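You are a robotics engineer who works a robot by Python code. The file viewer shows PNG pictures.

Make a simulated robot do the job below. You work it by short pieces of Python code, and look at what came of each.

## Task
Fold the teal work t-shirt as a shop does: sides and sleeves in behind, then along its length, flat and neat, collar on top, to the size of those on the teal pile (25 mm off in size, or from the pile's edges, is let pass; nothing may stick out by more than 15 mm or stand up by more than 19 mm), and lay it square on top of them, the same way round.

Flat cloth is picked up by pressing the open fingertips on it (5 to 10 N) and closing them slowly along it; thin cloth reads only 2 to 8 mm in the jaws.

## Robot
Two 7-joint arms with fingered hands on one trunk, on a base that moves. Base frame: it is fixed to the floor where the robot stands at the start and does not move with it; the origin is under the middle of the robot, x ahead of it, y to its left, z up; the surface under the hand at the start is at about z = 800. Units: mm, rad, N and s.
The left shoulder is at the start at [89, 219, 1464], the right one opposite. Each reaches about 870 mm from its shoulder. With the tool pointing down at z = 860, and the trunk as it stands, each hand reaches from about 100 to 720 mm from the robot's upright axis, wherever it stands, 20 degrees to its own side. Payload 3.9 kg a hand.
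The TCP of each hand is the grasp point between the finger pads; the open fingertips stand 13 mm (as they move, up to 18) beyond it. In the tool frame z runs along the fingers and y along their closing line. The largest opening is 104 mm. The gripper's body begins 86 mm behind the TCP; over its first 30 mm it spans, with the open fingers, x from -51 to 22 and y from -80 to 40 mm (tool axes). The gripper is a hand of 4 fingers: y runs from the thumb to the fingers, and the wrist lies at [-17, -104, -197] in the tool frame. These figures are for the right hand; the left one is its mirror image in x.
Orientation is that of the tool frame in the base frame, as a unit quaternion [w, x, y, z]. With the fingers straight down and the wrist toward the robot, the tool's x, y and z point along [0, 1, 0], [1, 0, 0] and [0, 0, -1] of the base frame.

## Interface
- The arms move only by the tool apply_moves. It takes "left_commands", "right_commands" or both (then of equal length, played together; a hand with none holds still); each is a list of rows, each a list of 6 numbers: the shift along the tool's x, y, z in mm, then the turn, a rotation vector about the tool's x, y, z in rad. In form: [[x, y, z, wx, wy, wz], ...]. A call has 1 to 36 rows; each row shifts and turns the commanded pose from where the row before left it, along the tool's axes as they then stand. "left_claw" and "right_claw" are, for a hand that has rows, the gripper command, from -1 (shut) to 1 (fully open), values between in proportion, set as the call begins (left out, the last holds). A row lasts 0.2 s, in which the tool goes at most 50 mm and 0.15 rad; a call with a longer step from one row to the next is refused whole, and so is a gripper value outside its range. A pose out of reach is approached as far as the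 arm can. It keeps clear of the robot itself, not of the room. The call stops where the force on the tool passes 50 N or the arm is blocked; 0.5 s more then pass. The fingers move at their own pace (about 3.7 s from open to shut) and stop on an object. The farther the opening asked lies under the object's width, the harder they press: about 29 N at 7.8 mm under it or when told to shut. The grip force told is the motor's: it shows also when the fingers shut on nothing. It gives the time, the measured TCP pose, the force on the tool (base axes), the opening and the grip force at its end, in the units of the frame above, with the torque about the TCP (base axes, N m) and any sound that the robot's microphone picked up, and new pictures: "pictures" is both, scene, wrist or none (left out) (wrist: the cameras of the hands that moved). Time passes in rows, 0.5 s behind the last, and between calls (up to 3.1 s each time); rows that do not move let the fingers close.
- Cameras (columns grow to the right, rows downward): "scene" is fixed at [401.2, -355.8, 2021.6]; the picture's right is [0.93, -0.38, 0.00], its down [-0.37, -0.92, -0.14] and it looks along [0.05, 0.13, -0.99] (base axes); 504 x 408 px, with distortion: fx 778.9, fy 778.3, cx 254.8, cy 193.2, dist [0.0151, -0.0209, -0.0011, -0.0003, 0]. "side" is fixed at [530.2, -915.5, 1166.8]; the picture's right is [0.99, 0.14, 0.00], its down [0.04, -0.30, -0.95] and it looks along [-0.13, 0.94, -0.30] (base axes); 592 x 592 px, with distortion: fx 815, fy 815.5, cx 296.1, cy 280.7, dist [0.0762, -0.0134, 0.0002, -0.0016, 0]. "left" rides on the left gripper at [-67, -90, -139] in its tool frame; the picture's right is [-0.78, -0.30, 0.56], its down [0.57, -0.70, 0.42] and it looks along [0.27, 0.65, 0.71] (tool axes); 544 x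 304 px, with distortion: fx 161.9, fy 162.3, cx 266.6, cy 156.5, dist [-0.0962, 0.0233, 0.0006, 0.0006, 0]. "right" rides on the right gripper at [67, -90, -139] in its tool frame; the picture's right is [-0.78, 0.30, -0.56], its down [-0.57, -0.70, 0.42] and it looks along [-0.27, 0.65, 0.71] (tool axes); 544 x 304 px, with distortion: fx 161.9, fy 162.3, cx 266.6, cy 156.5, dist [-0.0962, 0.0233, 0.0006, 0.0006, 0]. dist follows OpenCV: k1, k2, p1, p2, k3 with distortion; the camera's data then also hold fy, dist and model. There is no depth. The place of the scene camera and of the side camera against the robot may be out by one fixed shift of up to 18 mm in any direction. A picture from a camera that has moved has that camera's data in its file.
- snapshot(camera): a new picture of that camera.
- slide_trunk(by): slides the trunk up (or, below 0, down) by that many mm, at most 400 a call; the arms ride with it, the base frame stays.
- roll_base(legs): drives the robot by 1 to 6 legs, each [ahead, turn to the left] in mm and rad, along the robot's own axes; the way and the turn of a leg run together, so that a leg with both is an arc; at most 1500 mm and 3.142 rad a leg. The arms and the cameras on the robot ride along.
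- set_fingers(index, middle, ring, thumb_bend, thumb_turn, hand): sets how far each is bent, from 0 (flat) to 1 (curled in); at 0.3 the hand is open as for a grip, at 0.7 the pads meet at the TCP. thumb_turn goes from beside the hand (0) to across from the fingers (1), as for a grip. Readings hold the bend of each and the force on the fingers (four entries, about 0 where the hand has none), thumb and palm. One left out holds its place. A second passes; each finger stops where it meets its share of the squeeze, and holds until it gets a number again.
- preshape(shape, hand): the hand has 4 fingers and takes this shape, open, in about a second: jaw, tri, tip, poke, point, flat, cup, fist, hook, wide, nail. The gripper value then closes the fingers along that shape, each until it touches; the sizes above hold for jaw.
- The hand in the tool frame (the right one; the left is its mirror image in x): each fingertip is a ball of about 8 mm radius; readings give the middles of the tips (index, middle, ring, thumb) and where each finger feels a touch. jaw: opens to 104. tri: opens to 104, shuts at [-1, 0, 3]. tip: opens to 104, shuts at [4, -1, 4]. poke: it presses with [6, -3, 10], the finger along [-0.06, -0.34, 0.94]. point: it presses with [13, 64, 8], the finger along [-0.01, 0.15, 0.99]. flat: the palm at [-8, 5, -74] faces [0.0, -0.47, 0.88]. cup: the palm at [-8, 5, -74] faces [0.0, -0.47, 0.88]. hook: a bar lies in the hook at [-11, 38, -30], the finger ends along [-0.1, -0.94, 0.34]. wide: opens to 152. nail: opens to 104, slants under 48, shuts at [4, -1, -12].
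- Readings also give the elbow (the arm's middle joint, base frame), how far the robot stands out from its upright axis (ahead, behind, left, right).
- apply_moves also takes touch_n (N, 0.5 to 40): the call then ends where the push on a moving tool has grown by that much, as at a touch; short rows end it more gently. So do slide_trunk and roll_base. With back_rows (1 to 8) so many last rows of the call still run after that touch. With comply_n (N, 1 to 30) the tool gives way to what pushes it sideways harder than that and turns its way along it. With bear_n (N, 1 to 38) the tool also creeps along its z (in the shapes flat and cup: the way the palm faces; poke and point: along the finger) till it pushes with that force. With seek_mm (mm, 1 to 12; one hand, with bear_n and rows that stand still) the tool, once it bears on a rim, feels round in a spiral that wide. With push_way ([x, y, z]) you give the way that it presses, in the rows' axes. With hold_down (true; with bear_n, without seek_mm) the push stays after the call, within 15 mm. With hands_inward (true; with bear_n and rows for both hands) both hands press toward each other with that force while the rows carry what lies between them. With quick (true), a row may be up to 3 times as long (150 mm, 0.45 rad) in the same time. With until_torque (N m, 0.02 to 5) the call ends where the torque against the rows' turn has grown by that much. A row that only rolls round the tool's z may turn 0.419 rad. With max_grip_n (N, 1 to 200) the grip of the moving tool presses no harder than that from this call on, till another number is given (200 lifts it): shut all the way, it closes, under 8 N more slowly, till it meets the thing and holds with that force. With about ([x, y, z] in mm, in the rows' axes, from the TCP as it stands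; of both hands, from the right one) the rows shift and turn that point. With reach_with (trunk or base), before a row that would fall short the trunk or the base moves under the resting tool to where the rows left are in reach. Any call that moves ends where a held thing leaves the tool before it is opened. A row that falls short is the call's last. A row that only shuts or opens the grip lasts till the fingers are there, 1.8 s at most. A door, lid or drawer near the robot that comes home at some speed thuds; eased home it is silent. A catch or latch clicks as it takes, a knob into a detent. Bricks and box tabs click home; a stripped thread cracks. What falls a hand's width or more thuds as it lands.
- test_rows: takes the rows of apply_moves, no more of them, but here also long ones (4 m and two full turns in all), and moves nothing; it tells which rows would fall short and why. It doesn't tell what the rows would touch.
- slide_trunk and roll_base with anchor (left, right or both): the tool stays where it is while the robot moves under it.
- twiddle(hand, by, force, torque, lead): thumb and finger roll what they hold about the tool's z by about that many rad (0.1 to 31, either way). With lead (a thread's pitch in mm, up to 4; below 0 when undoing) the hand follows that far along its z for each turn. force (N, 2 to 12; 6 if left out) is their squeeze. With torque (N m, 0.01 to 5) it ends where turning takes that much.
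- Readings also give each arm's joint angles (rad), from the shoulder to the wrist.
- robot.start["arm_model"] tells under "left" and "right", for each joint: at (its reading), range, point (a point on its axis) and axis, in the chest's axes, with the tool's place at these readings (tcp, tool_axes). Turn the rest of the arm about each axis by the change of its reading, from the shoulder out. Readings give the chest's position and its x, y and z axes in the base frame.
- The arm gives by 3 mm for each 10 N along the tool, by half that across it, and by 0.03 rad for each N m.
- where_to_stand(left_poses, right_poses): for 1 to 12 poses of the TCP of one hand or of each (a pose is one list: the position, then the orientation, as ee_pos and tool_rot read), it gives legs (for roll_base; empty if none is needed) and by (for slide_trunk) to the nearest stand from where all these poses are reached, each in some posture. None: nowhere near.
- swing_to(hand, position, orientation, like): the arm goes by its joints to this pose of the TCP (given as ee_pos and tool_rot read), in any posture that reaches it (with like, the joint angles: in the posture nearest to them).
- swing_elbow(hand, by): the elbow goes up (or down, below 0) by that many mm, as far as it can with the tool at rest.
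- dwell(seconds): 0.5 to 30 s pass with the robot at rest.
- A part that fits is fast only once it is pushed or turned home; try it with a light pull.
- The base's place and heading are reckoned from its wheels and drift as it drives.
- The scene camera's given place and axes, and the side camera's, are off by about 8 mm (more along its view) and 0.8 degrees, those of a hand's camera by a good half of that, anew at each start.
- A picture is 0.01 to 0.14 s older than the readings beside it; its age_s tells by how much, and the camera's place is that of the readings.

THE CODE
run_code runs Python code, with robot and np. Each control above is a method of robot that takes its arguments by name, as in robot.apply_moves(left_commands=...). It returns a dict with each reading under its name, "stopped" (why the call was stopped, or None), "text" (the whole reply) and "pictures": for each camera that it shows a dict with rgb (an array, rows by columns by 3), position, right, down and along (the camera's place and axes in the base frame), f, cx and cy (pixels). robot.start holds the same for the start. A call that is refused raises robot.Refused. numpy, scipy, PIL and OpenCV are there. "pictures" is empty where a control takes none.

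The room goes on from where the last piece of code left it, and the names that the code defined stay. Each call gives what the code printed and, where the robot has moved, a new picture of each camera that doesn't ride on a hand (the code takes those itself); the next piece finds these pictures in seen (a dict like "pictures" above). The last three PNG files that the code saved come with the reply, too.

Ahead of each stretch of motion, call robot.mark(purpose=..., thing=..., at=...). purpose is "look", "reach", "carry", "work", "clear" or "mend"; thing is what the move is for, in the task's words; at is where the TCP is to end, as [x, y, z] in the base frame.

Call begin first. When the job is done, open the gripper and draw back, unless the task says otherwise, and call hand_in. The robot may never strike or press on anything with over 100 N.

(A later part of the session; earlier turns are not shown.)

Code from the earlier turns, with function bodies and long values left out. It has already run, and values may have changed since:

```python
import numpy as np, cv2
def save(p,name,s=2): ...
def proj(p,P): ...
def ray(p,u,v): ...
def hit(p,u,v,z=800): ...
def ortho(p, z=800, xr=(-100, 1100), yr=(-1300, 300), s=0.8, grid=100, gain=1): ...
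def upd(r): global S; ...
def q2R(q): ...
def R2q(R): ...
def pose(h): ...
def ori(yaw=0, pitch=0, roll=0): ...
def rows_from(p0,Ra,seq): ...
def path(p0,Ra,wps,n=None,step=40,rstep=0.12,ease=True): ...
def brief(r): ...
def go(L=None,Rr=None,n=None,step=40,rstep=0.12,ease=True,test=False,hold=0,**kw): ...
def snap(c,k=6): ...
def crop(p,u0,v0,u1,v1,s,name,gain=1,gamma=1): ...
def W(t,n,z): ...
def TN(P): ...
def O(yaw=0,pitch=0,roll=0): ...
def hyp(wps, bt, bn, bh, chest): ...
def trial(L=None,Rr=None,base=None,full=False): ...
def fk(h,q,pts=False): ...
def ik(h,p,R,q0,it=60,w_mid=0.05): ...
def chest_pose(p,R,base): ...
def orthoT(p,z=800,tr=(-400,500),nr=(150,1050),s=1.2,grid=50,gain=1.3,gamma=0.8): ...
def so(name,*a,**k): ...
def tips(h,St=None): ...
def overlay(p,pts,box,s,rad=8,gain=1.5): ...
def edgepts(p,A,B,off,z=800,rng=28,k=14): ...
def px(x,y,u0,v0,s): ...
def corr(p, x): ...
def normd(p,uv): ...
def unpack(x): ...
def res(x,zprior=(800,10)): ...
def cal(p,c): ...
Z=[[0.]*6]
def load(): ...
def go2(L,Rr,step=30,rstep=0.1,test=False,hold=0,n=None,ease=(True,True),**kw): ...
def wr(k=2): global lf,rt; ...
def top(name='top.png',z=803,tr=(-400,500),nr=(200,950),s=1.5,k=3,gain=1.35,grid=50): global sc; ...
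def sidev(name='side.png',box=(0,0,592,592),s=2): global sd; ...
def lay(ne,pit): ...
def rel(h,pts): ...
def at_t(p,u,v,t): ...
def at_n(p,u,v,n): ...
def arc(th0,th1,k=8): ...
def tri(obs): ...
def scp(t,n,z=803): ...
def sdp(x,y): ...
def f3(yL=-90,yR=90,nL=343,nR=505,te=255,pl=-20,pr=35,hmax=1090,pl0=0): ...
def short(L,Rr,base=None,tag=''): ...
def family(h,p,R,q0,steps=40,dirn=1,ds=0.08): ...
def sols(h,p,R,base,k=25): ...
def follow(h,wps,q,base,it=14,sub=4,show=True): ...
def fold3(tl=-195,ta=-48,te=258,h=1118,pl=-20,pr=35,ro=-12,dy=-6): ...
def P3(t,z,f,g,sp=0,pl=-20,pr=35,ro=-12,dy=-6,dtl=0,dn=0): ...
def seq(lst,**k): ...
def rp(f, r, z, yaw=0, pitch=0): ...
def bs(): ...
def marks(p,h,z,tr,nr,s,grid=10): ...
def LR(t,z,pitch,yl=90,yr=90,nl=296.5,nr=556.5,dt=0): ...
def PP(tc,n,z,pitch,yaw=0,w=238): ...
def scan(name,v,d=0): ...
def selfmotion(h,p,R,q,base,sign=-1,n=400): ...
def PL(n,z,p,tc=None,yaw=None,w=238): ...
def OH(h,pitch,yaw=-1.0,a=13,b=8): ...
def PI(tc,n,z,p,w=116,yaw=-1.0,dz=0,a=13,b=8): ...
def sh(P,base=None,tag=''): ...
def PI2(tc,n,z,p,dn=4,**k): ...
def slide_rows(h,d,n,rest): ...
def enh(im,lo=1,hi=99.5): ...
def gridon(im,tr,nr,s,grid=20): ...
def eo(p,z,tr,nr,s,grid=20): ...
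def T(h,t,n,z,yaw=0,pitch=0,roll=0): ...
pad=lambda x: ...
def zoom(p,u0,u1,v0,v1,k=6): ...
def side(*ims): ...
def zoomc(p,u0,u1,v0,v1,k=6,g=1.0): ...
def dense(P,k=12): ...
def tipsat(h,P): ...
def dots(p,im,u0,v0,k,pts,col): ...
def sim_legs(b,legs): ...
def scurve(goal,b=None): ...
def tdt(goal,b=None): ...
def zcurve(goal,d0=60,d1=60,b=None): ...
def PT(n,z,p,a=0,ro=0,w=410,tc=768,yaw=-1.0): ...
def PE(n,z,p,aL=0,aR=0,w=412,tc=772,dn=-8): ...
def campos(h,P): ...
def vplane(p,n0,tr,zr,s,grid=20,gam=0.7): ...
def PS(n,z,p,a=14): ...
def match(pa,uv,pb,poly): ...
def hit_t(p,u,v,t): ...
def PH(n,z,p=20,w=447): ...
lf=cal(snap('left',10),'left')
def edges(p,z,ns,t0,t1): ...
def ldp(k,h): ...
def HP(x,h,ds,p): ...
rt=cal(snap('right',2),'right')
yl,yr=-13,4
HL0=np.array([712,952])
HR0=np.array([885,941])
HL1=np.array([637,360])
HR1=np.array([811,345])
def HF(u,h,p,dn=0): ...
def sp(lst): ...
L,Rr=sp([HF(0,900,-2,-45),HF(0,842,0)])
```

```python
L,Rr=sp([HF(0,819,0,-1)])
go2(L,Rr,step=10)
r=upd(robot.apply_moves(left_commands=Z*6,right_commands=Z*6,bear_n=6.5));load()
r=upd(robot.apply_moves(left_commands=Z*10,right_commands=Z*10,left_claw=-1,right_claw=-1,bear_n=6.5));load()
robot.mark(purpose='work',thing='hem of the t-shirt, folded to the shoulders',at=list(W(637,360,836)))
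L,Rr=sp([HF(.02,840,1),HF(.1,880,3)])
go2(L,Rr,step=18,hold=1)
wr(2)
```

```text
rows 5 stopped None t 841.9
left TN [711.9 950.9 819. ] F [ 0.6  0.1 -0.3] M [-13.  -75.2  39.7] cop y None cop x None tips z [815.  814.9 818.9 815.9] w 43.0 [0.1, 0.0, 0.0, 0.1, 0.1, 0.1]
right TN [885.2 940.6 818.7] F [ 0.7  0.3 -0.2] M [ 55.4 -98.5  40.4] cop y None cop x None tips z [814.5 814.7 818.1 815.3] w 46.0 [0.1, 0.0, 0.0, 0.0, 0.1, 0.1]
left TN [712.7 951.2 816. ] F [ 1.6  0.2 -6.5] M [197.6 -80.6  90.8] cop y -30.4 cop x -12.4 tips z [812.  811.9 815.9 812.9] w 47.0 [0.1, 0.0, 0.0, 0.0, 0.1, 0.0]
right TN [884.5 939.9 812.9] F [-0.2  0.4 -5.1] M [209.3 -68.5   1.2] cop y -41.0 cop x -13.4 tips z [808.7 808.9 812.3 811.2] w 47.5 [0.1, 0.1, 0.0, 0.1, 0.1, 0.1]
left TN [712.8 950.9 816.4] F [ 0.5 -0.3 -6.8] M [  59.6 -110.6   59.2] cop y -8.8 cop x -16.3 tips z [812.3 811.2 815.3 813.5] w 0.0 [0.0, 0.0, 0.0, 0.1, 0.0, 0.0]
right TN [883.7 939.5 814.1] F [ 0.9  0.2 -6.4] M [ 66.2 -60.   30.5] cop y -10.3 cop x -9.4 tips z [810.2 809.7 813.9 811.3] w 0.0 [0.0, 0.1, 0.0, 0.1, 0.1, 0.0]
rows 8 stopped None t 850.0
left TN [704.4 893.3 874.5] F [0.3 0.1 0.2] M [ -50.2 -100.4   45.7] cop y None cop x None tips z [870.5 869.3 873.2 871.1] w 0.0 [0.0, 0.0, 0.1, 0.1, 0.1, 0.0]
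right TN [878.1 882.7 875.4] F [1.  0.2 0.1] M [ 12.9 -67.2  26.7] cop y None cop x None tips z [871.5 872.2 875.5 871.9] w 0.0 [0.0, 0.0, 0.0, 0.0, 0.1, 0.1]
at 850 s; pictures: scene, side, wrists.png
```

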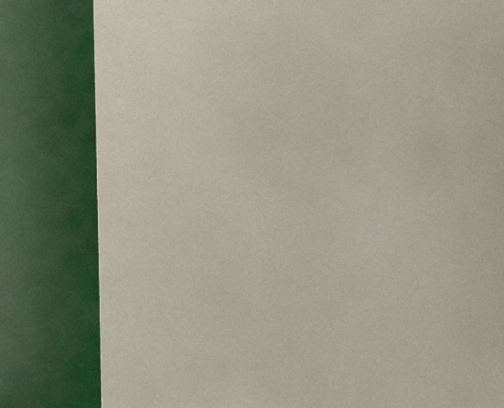

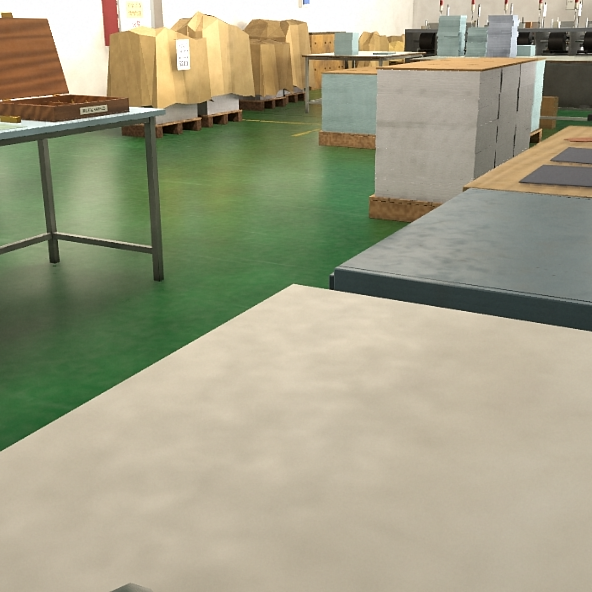

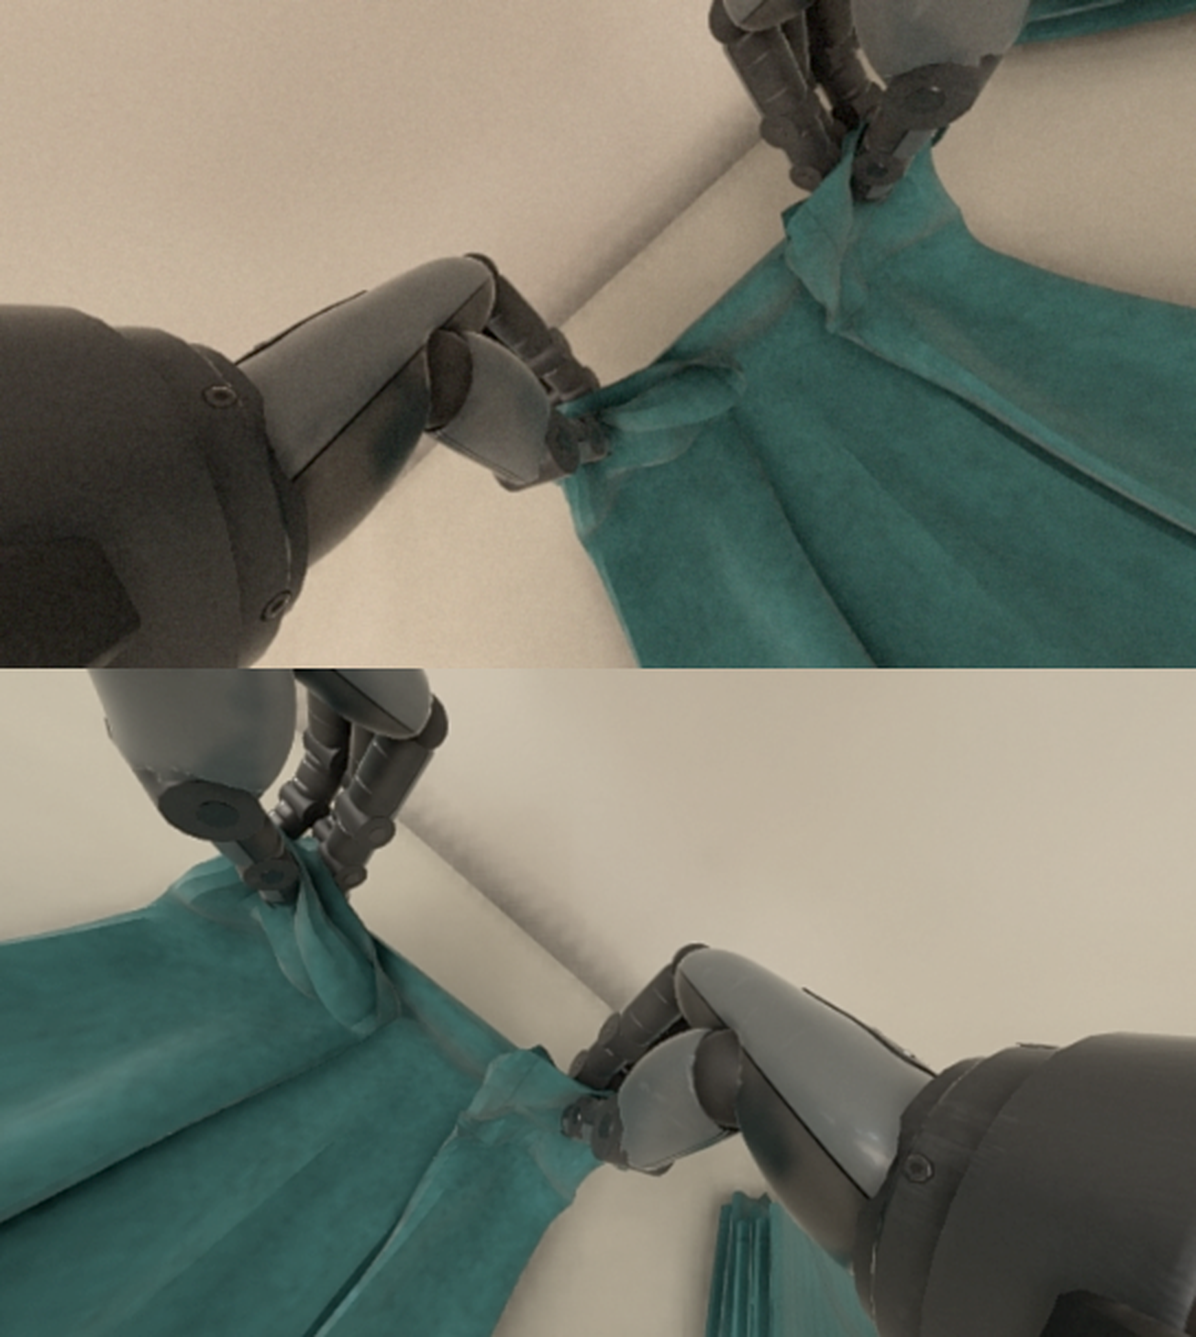

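```python
L,Rr=sp([HF(.25,968,8),HF(.42,1064,14)])
r=go2(L,Rr,step=26,test=True)
if 'every row' in r['text']:
    go2(L,Rr,step=26,hold=1)
    wr(2)
    a=eo(lf,806,(520,1000),(260,760),2.0,grid=50); save(a,'a.png',1)
```

```text
13 every row is in reach
rows 13 stopped None t 853.4
left TN [ 680.2  703.3 1064.1] F [-0.2  0.   0.4] M [ -61.6 -130.8   50.1] cop y None cop x None tips z [1060.6 1059.7 1063.1 1058. ] w 0.0 [0.0, 0.0, 0.0, 0.1, 0.0, 0.0]
right TN [ 854.2  690.3 1063.4] F [1.8 0.3 0.3] M [  0.2 -90.1  59.9] cop y None cop x None tips z [1060.  1060.7 1063.5 1057.8] w 0.0 [0.0, 0.0, 0.1, 0.0, 0.0, 0.0]
at 854 s; pictures: scene, side, wrists.png, a.png
```

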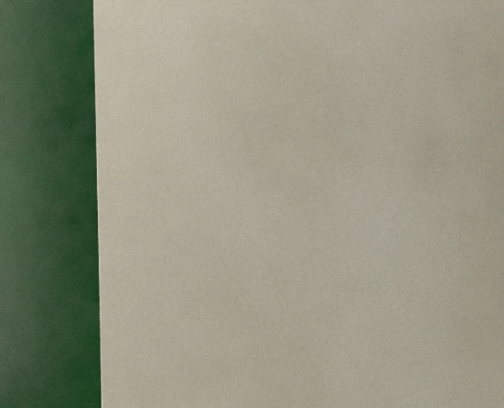

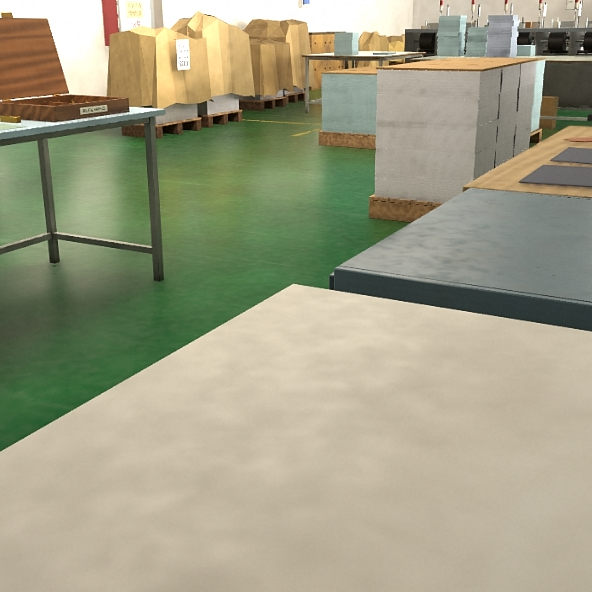

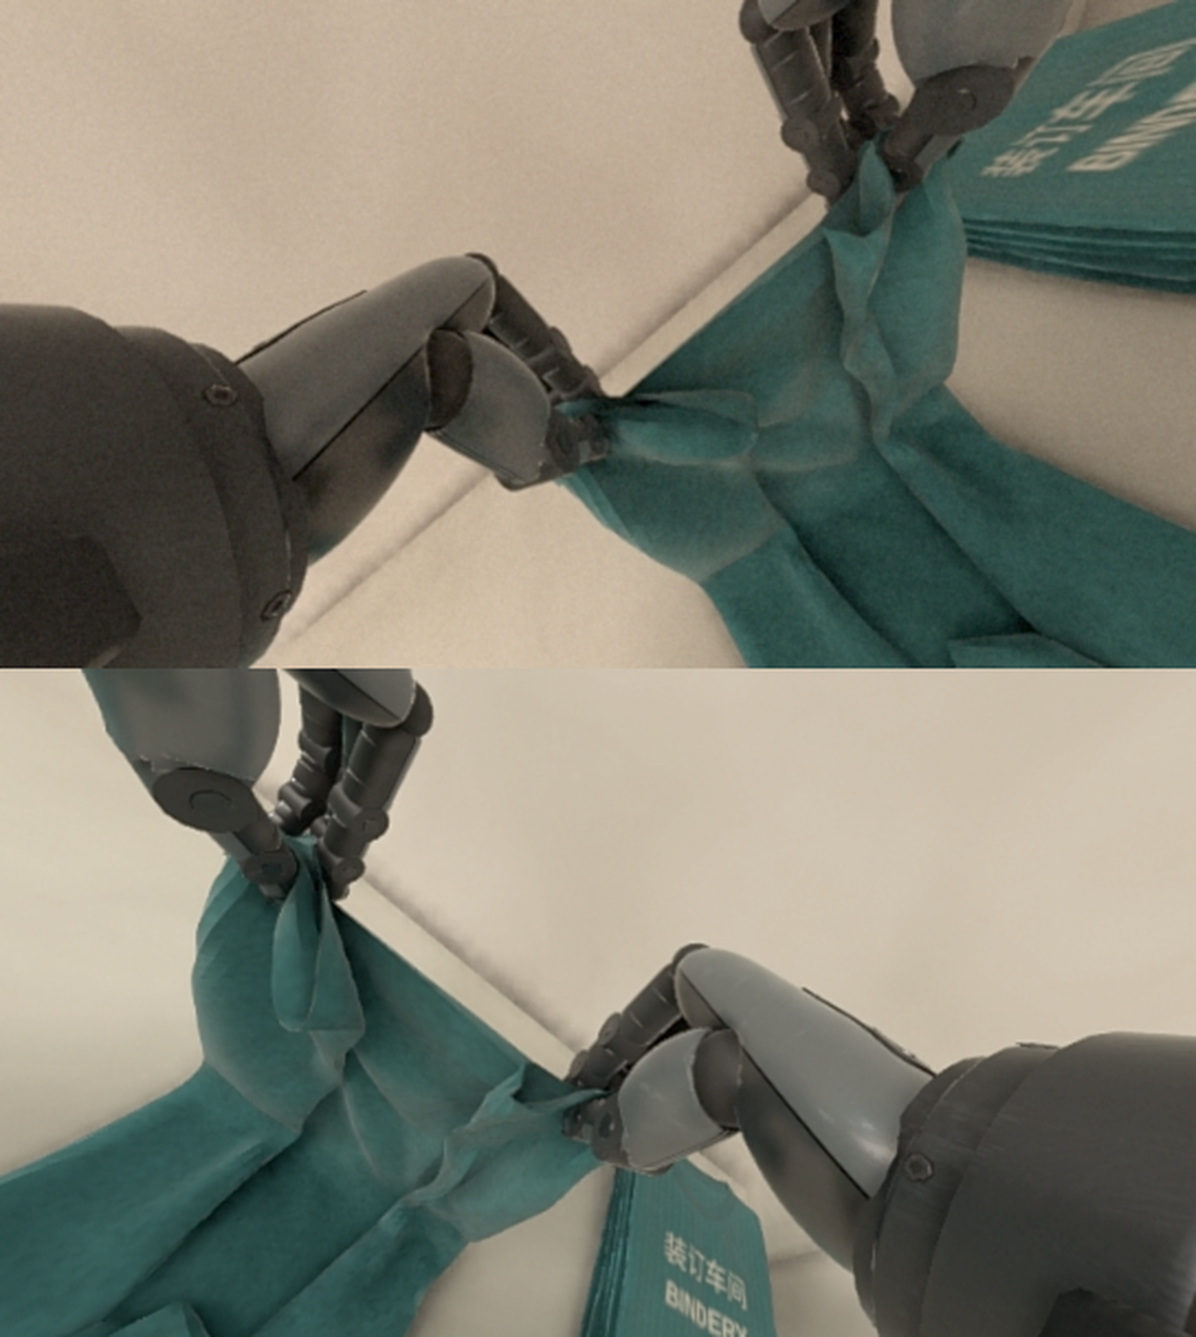

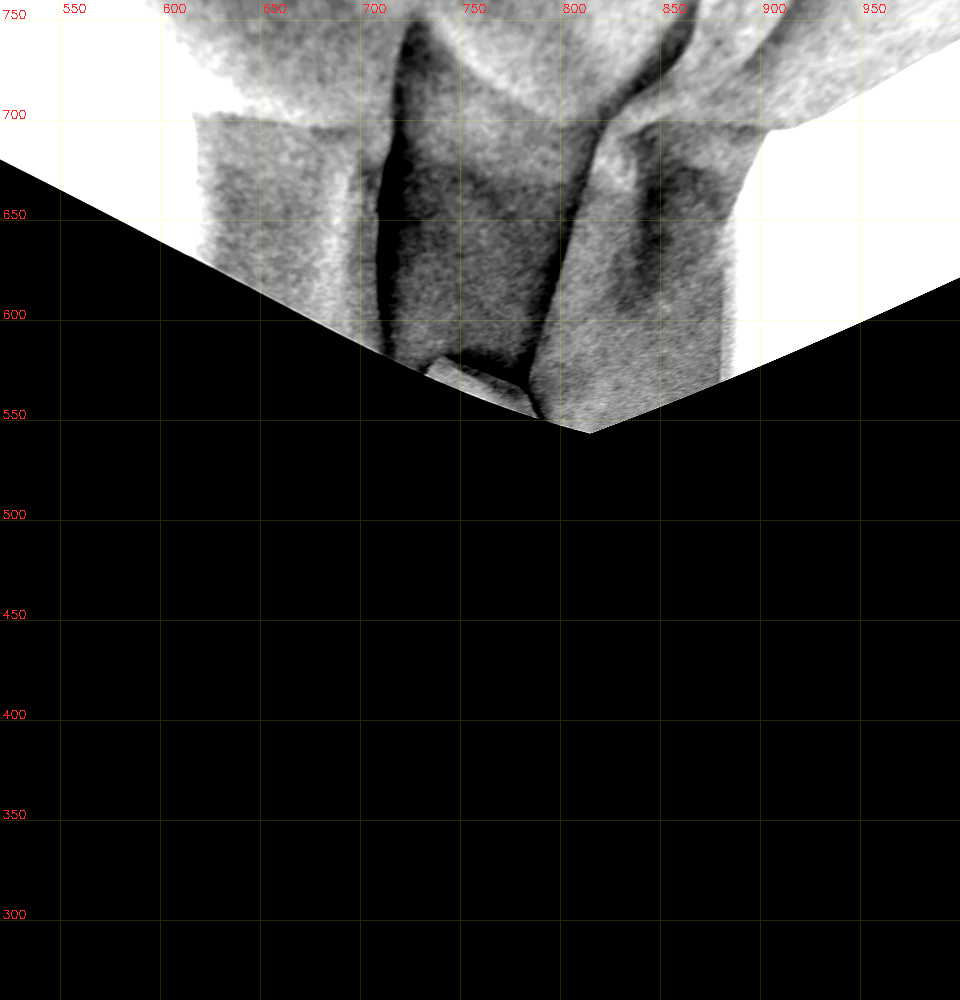

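```python
r=upd(robot.roll_base(legs=[[-225,0]],anchor='both'));brief(r);bs();load()
L,Rr=sp([HF(.5,1098,17),HF(.58,1068,19),HF(.75,972,22),HF(.86,908,22)])
r=go2(L,Rr,step=26,test=True)
if 'every row' in r['text']:
    go2(L,Rr,step=26,hold=1)
    wr(2)
    a=eo(lf,806,(520,1000),(260,760),2.0,grid=50); save(a,'a.png',1)
    b=eo(rt,806,(520,1000),(260,760),2.0,grid=50); save(b,'b.png',1)
```

```text
stopped: None
left pos [ 437.  -876.4 1063.2] F [0.2, 0.3, -0.1] w 0.0 gf 28.9
right pos [  366.5 -1035.6  1063.2] F [0.8, 0.8, -0.1] w 0.0 gf 28.8
base [-270.1, -734.9, -0.385] chest [-271.0, -733.2, 1251.4] t 858.6
base t,n [782.9  -9.3] heading -2.6 chest 1251.4
left TN [ 680.3  704.5 1063.2] F [ 0.4 -0.   0.1] M [ -33.7 -122.5   42. ] cop y None cop x None tips z [1059.7 1058.8 1062.2 1057.1] w 0.0 [0.1, 0.0, 0.0, 0.0, 0.0, 0.0]
right TN [ 853.9  691.2 1063.2] F [1.  0.5 0.2] M [ 44.3 -72.1  23.3] cop y None cop x None tips z [1059.8 1060.5 1063.3 1057.6] w 0.0 [0.0, 0.0, 0.0, 0.0, 0.0, 0.0]
16 every row is in reach
rows 16 stopped None t 862.8
left TN [648.1 443.4 907.9] F [-0.   0.3  0.1] M [ -28.9 -126.8   45.6] cop y None cop x None tips z [904.9 904.2 907.1 899.9] w 0.0 [0.0, 0.0, 0.1, 0.0, 0.1, 0.0]
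right TN [821.6 428.7 907.9] F [ 1.6  0.5 -0. ] M [ 25.6 -80.5  43.2] cop y None cop x None tips z [904.8 905.7 908.3 901. ] w 0.0 [0.0, 0.1, 0.0, 0.1, 0.1, 0.0]
at 863 s; pictures: scene, side, wrists.png, a.png, b.png
```

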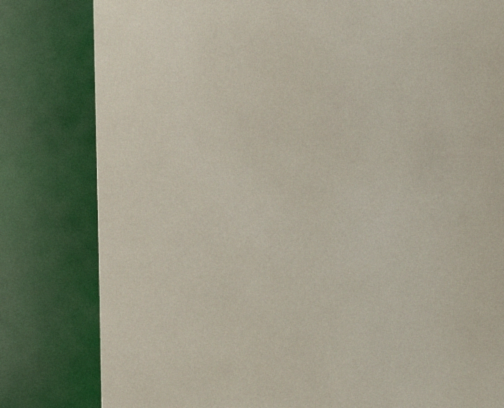

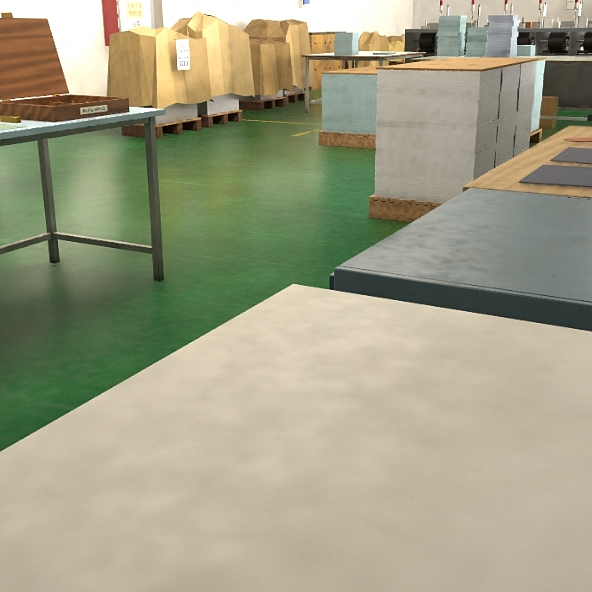

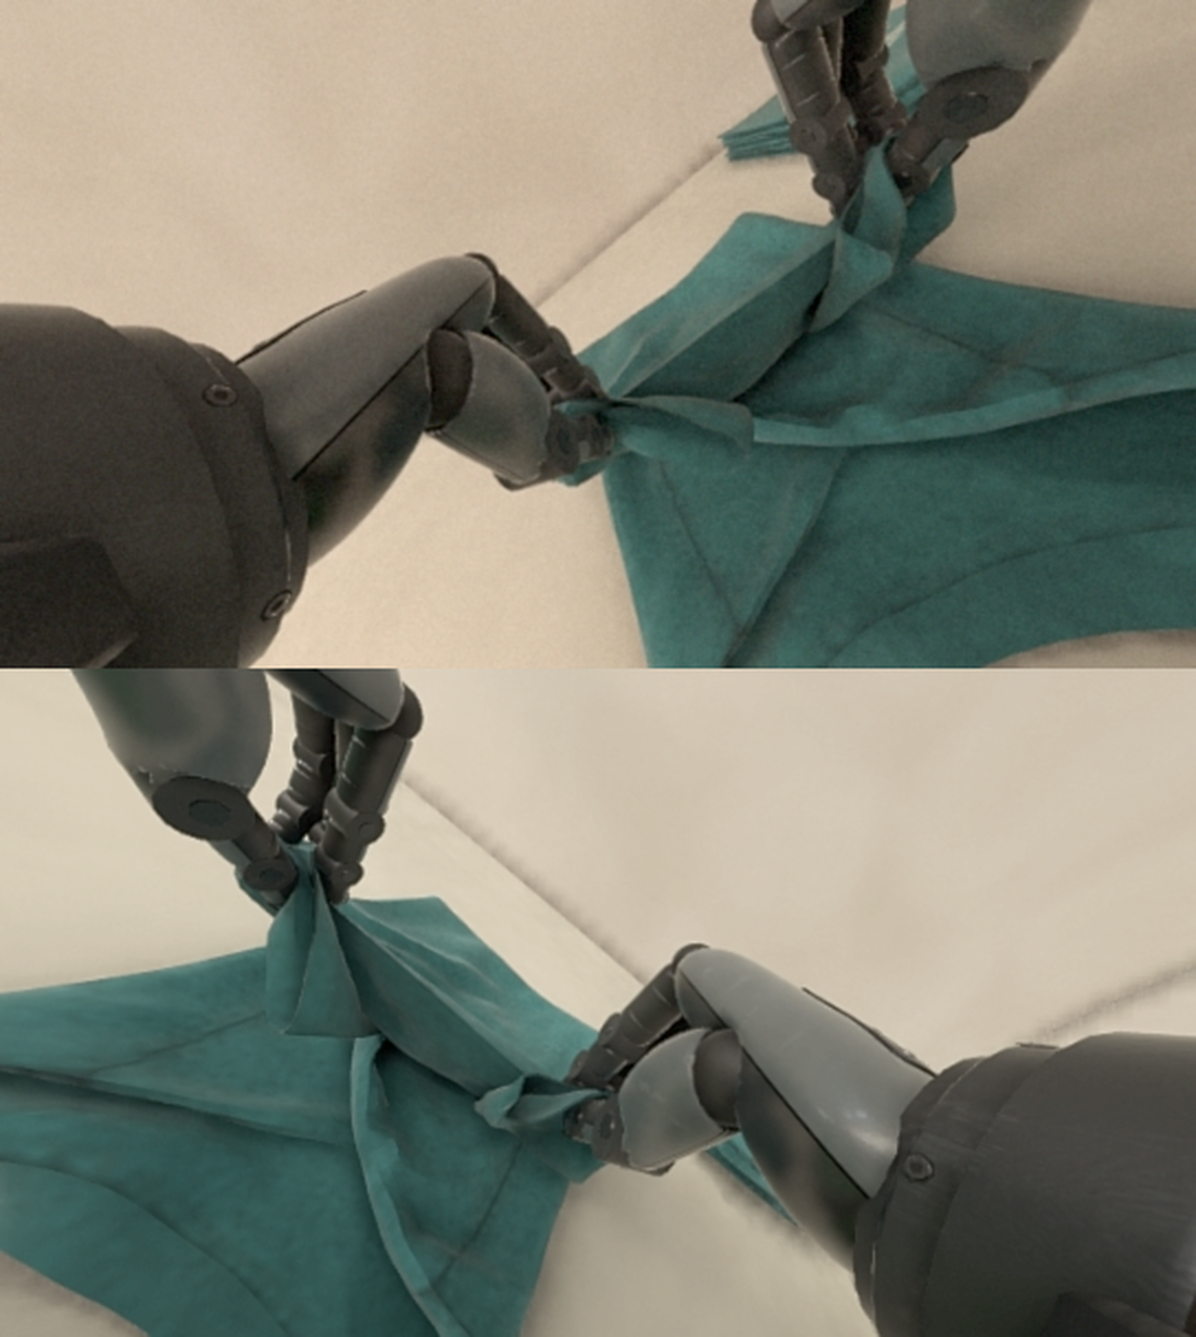

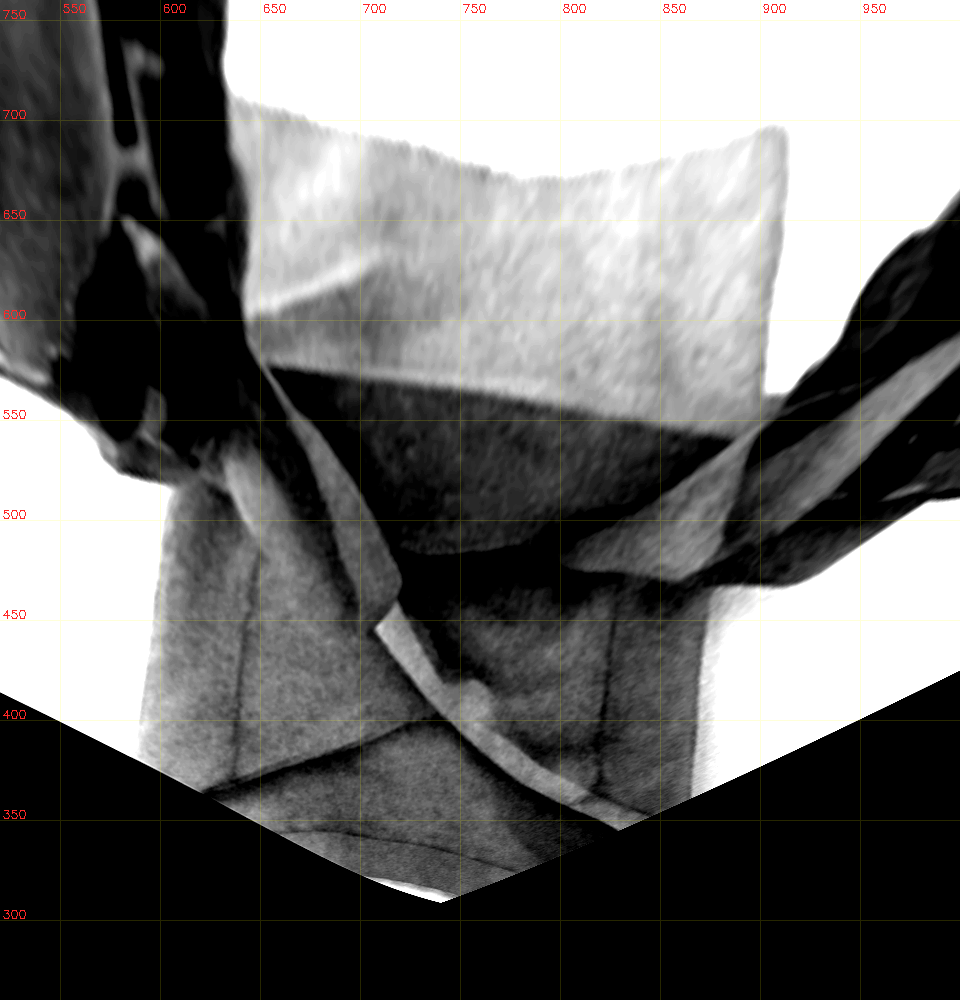

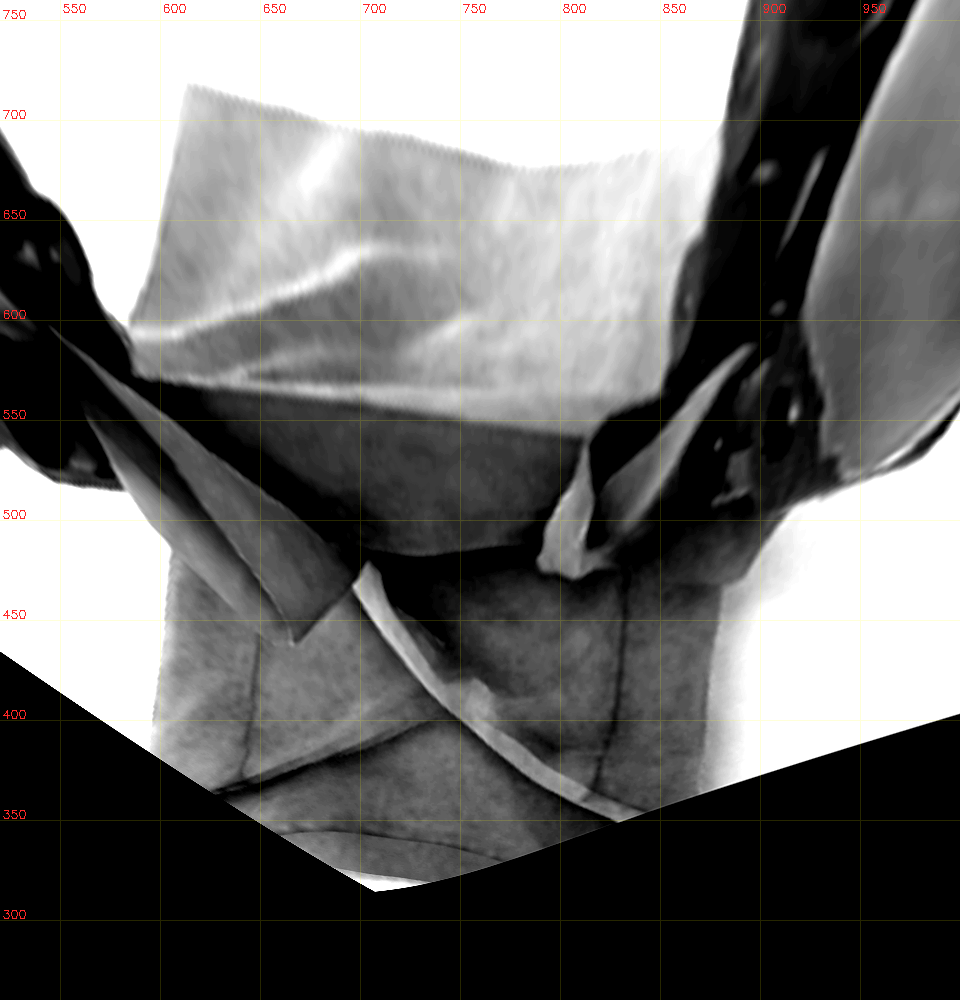

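```python
L=[T('left',642,405,868,yl,28),T('left',637,374,838,yl,32)]
Rr=[T('right',816,389,868,yr,28),T('right',811,356,838,yr,32)]
r=go2(L,Rr,step=18,test=True)
if 'every row' in r['text']:
    go2(L,Rr,step=18,hold=1)
    wr(2)
    a=eo(lf,812,(520,1000),(260,760),2.0,grid=50); save(a,'a.png',1)
    b=eo(rt,812,(520,1000),(260,760),2.0,grid=50); save(b,'b.png',1)
    print(TN(lf['position']).round(0),TN(rt['position']).round(0))
```

```text
8 every row is in reach
rows 8 stopped None t 864.9
left TN [636.8 373.3 837.2] F [-0.3  0.8  0.2] M [  -9.  -133.5   46.8] cop y None cop x None tips z [834.8 834.1 836.6 827.3] w 0.0 [0.0, 0.0, 0.1, 0.0, 0.0, 0.0]
right TN [810.5 355.6 838. ] F [1.8 0.6 0.1] M [ -28.8 -108.1   49.8] cop y None cop x None tips z [835.5 836.4 838.3 829.4] w 0.0 [0.1, 0.0, 0.1, 0.0, 0.0, 0.1]
[667. 212. 911.] [752. 200. 915.]
at 865 s; pictures: scene, side, wrists.png, a.png, b.png
```

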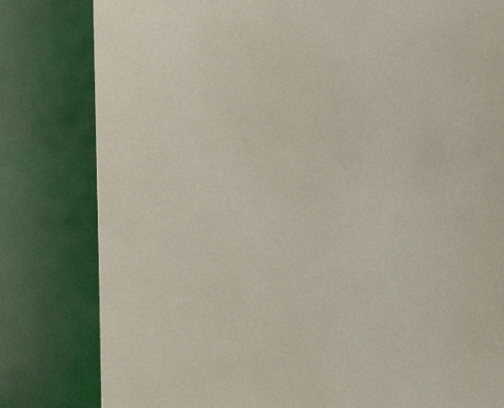

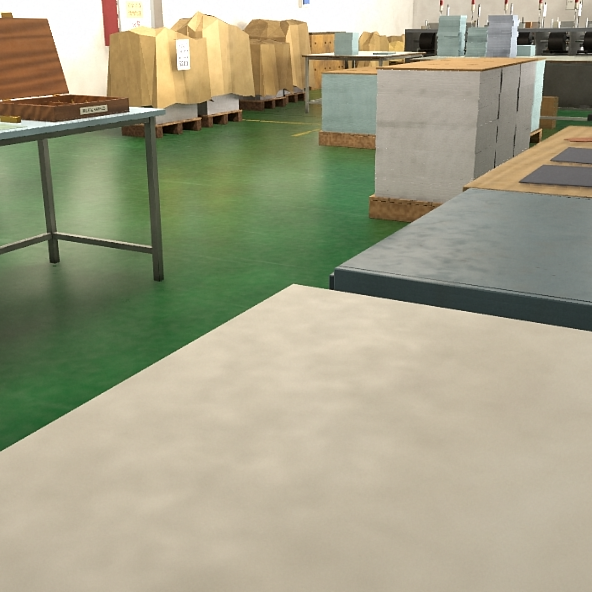

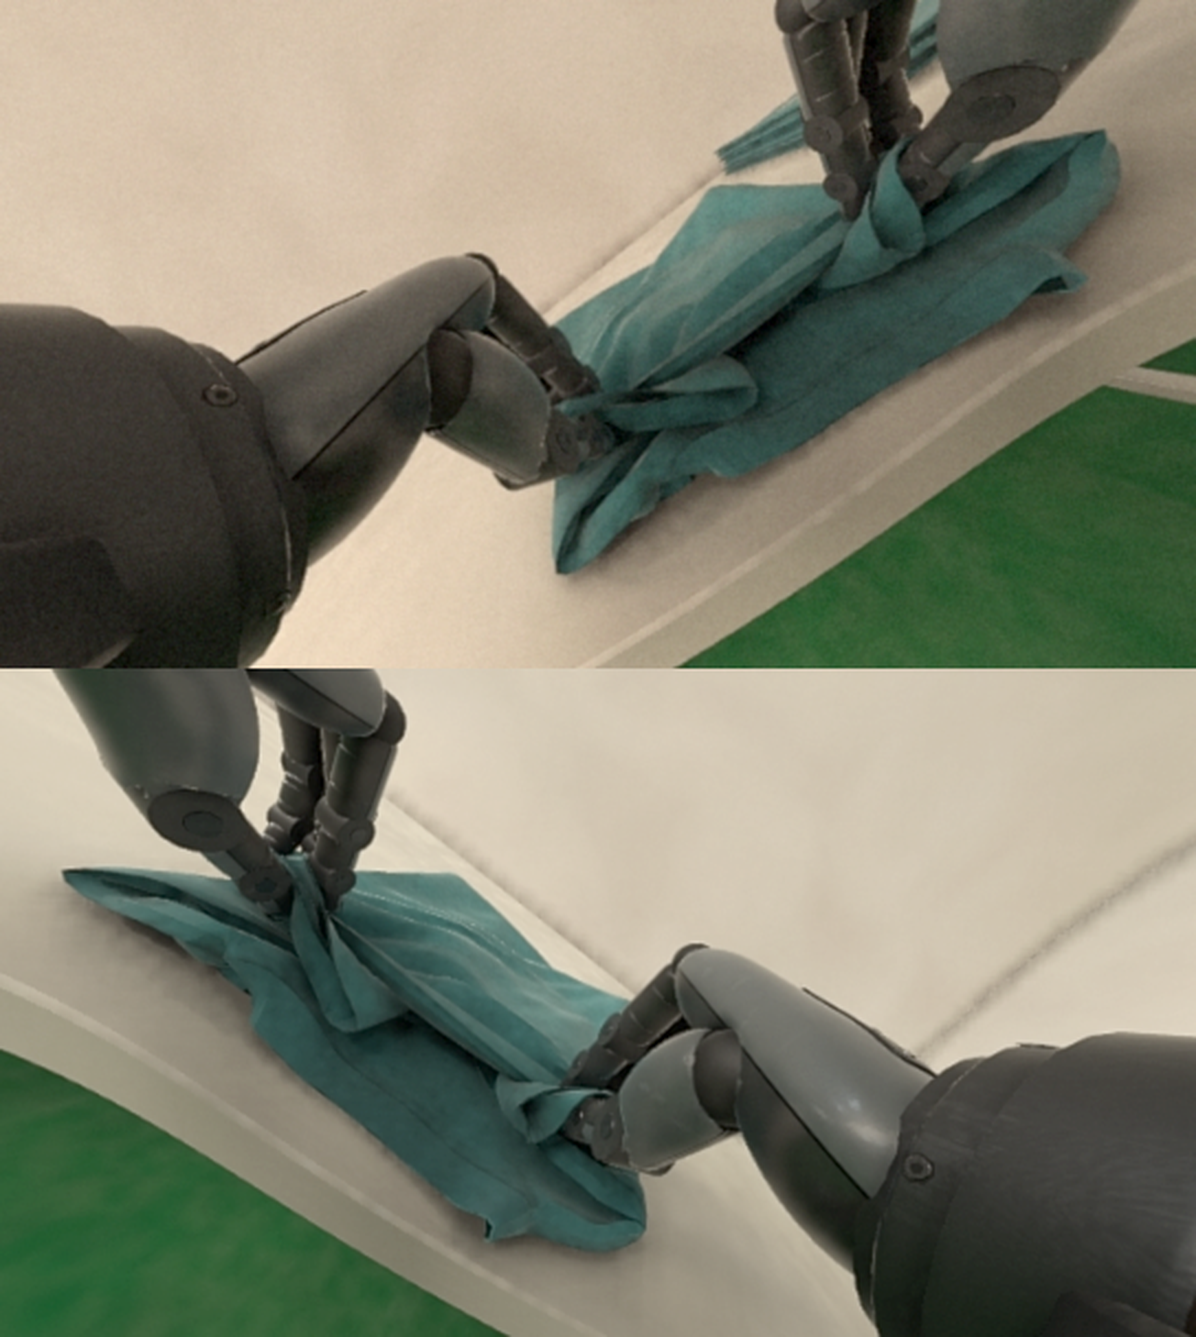

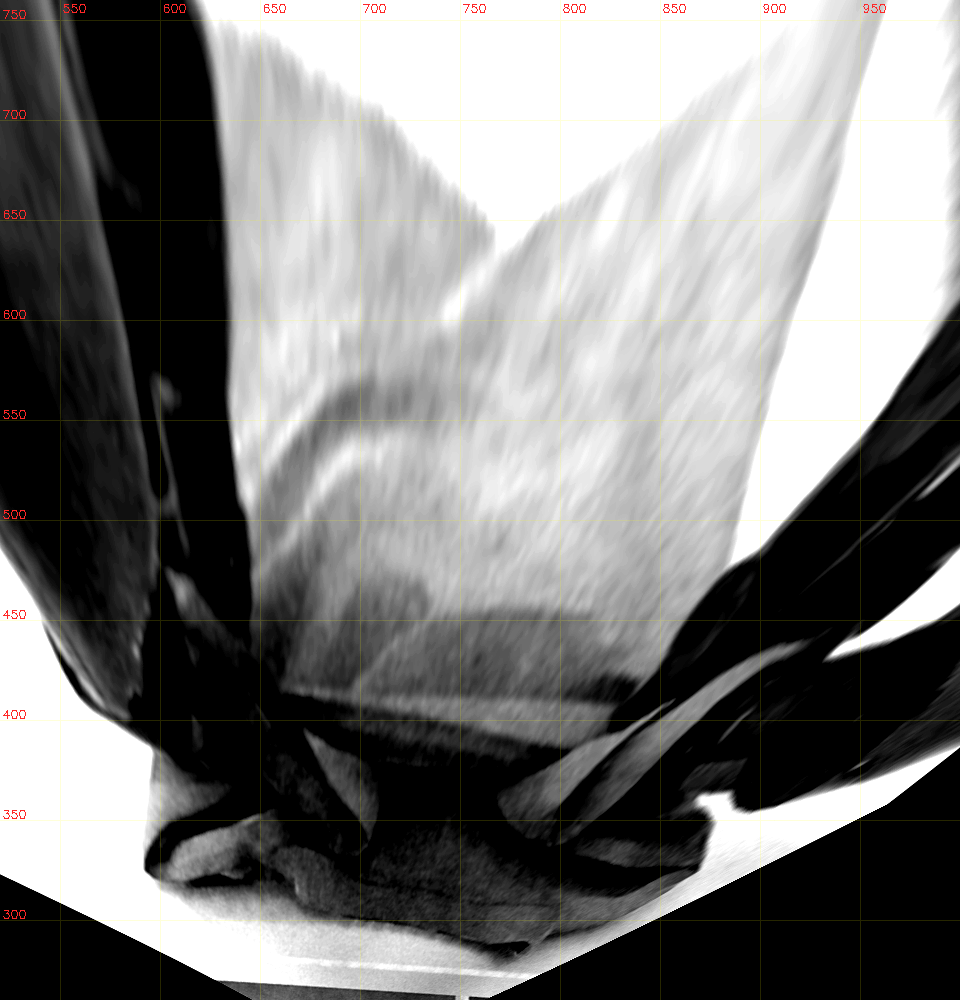

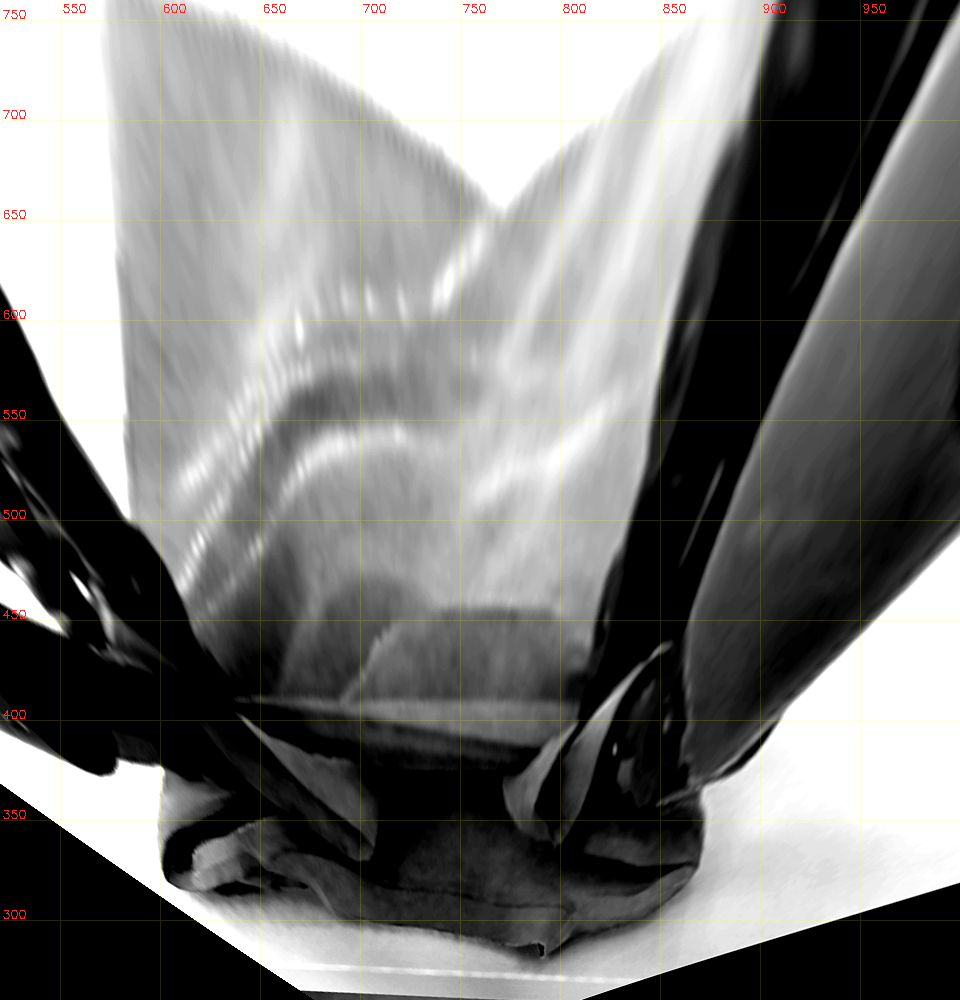

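```python
robot.mark(purpose='clear',thing='hem of the t-shirt',at=list(W(600,400,960)))
r=upd(robot.apply_moves(left_commands=Z*4,right_commands=Z*4,left_claw=-0.5,right_claw=-0.5));load()
L=[T('left',634,348,835,yl,14),T('left',631,322,838,yl,-2),T('left',622,322,880,yl,-8),T('left',598,410,965,-18,-12)]
Rr=[T('right',808,330,835,yr,14),T('right',805,304,838,yr,-2),T('right',815,304,880,yr,-8),T('right',868,395,965,12,-12)]
r=go2(L,Rr,step=22,rstep=0.1,test=True)
if 'every row' in r['text']:
    go2(L,Rr,step=22,rstep=0.1,hold=1)
    wr(2)
    a=eo(lf,812,(520,1000),(260,760),2.0,grid=50); save(a,'a.png',1)
    b=eo(rt,812,(520,1000),(260,760),2.0,grid=50); save(b,'b.png',1)
    print(TN(lf['position']).round(0),TN(rt['position']).round(0))
```

```text
left TN [636.6 373.6 837.2] F [ 0.7  0.2 -0.1] M [ -4.7 -85.5  52.7] cop y None cop x None tips z [842.9 844.7 843.9 828.3] w 20.8 [0.0, 0.1, 0.0, 0.0, 0.0, 0.0]
right TN [810.8 355.9 838. ] F [0.9 0.3 0.1] M [ -21.8 -129.2   60.4] cop y None cop x None tips z [845.1 846.4 848.1 824.1] w 27.5 [0.1, 0.0, 0.0, 0.0, 0.1, 0.1]
17 every row is in reach
rows 17 stopped stopped in row 12 (left hand): the arm was blocked (arm near the robot's body); the commanded pose is now the measured one t 871.5
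left TN [619.3 320.4 887. ] F [ 0.9 -0.3 -0.4] M [ -52.8 -114.3   48.6] cop y None cop x None tips z [880.3 879.5 882.4 887.5] w 24.0 [0.0, 0.0, 0.0, 0.0, 0.0, 0.0]
right TN [816.3 305.3 887.2] F [ 0.7 -0.1  0.1] M [-15.7 -95.5  33.7] cop y None cop x None tips z [880.1 880.8 884.1 887.7] w 27.2 [0.0, 0.0, 0.0, 0.0, 0.0, 0.0]
[ 668.  241. 1042.] [ 752.  234. 1044.]
at 872 s; pictures: scene, side, wrists.png, a.png, b.png
```

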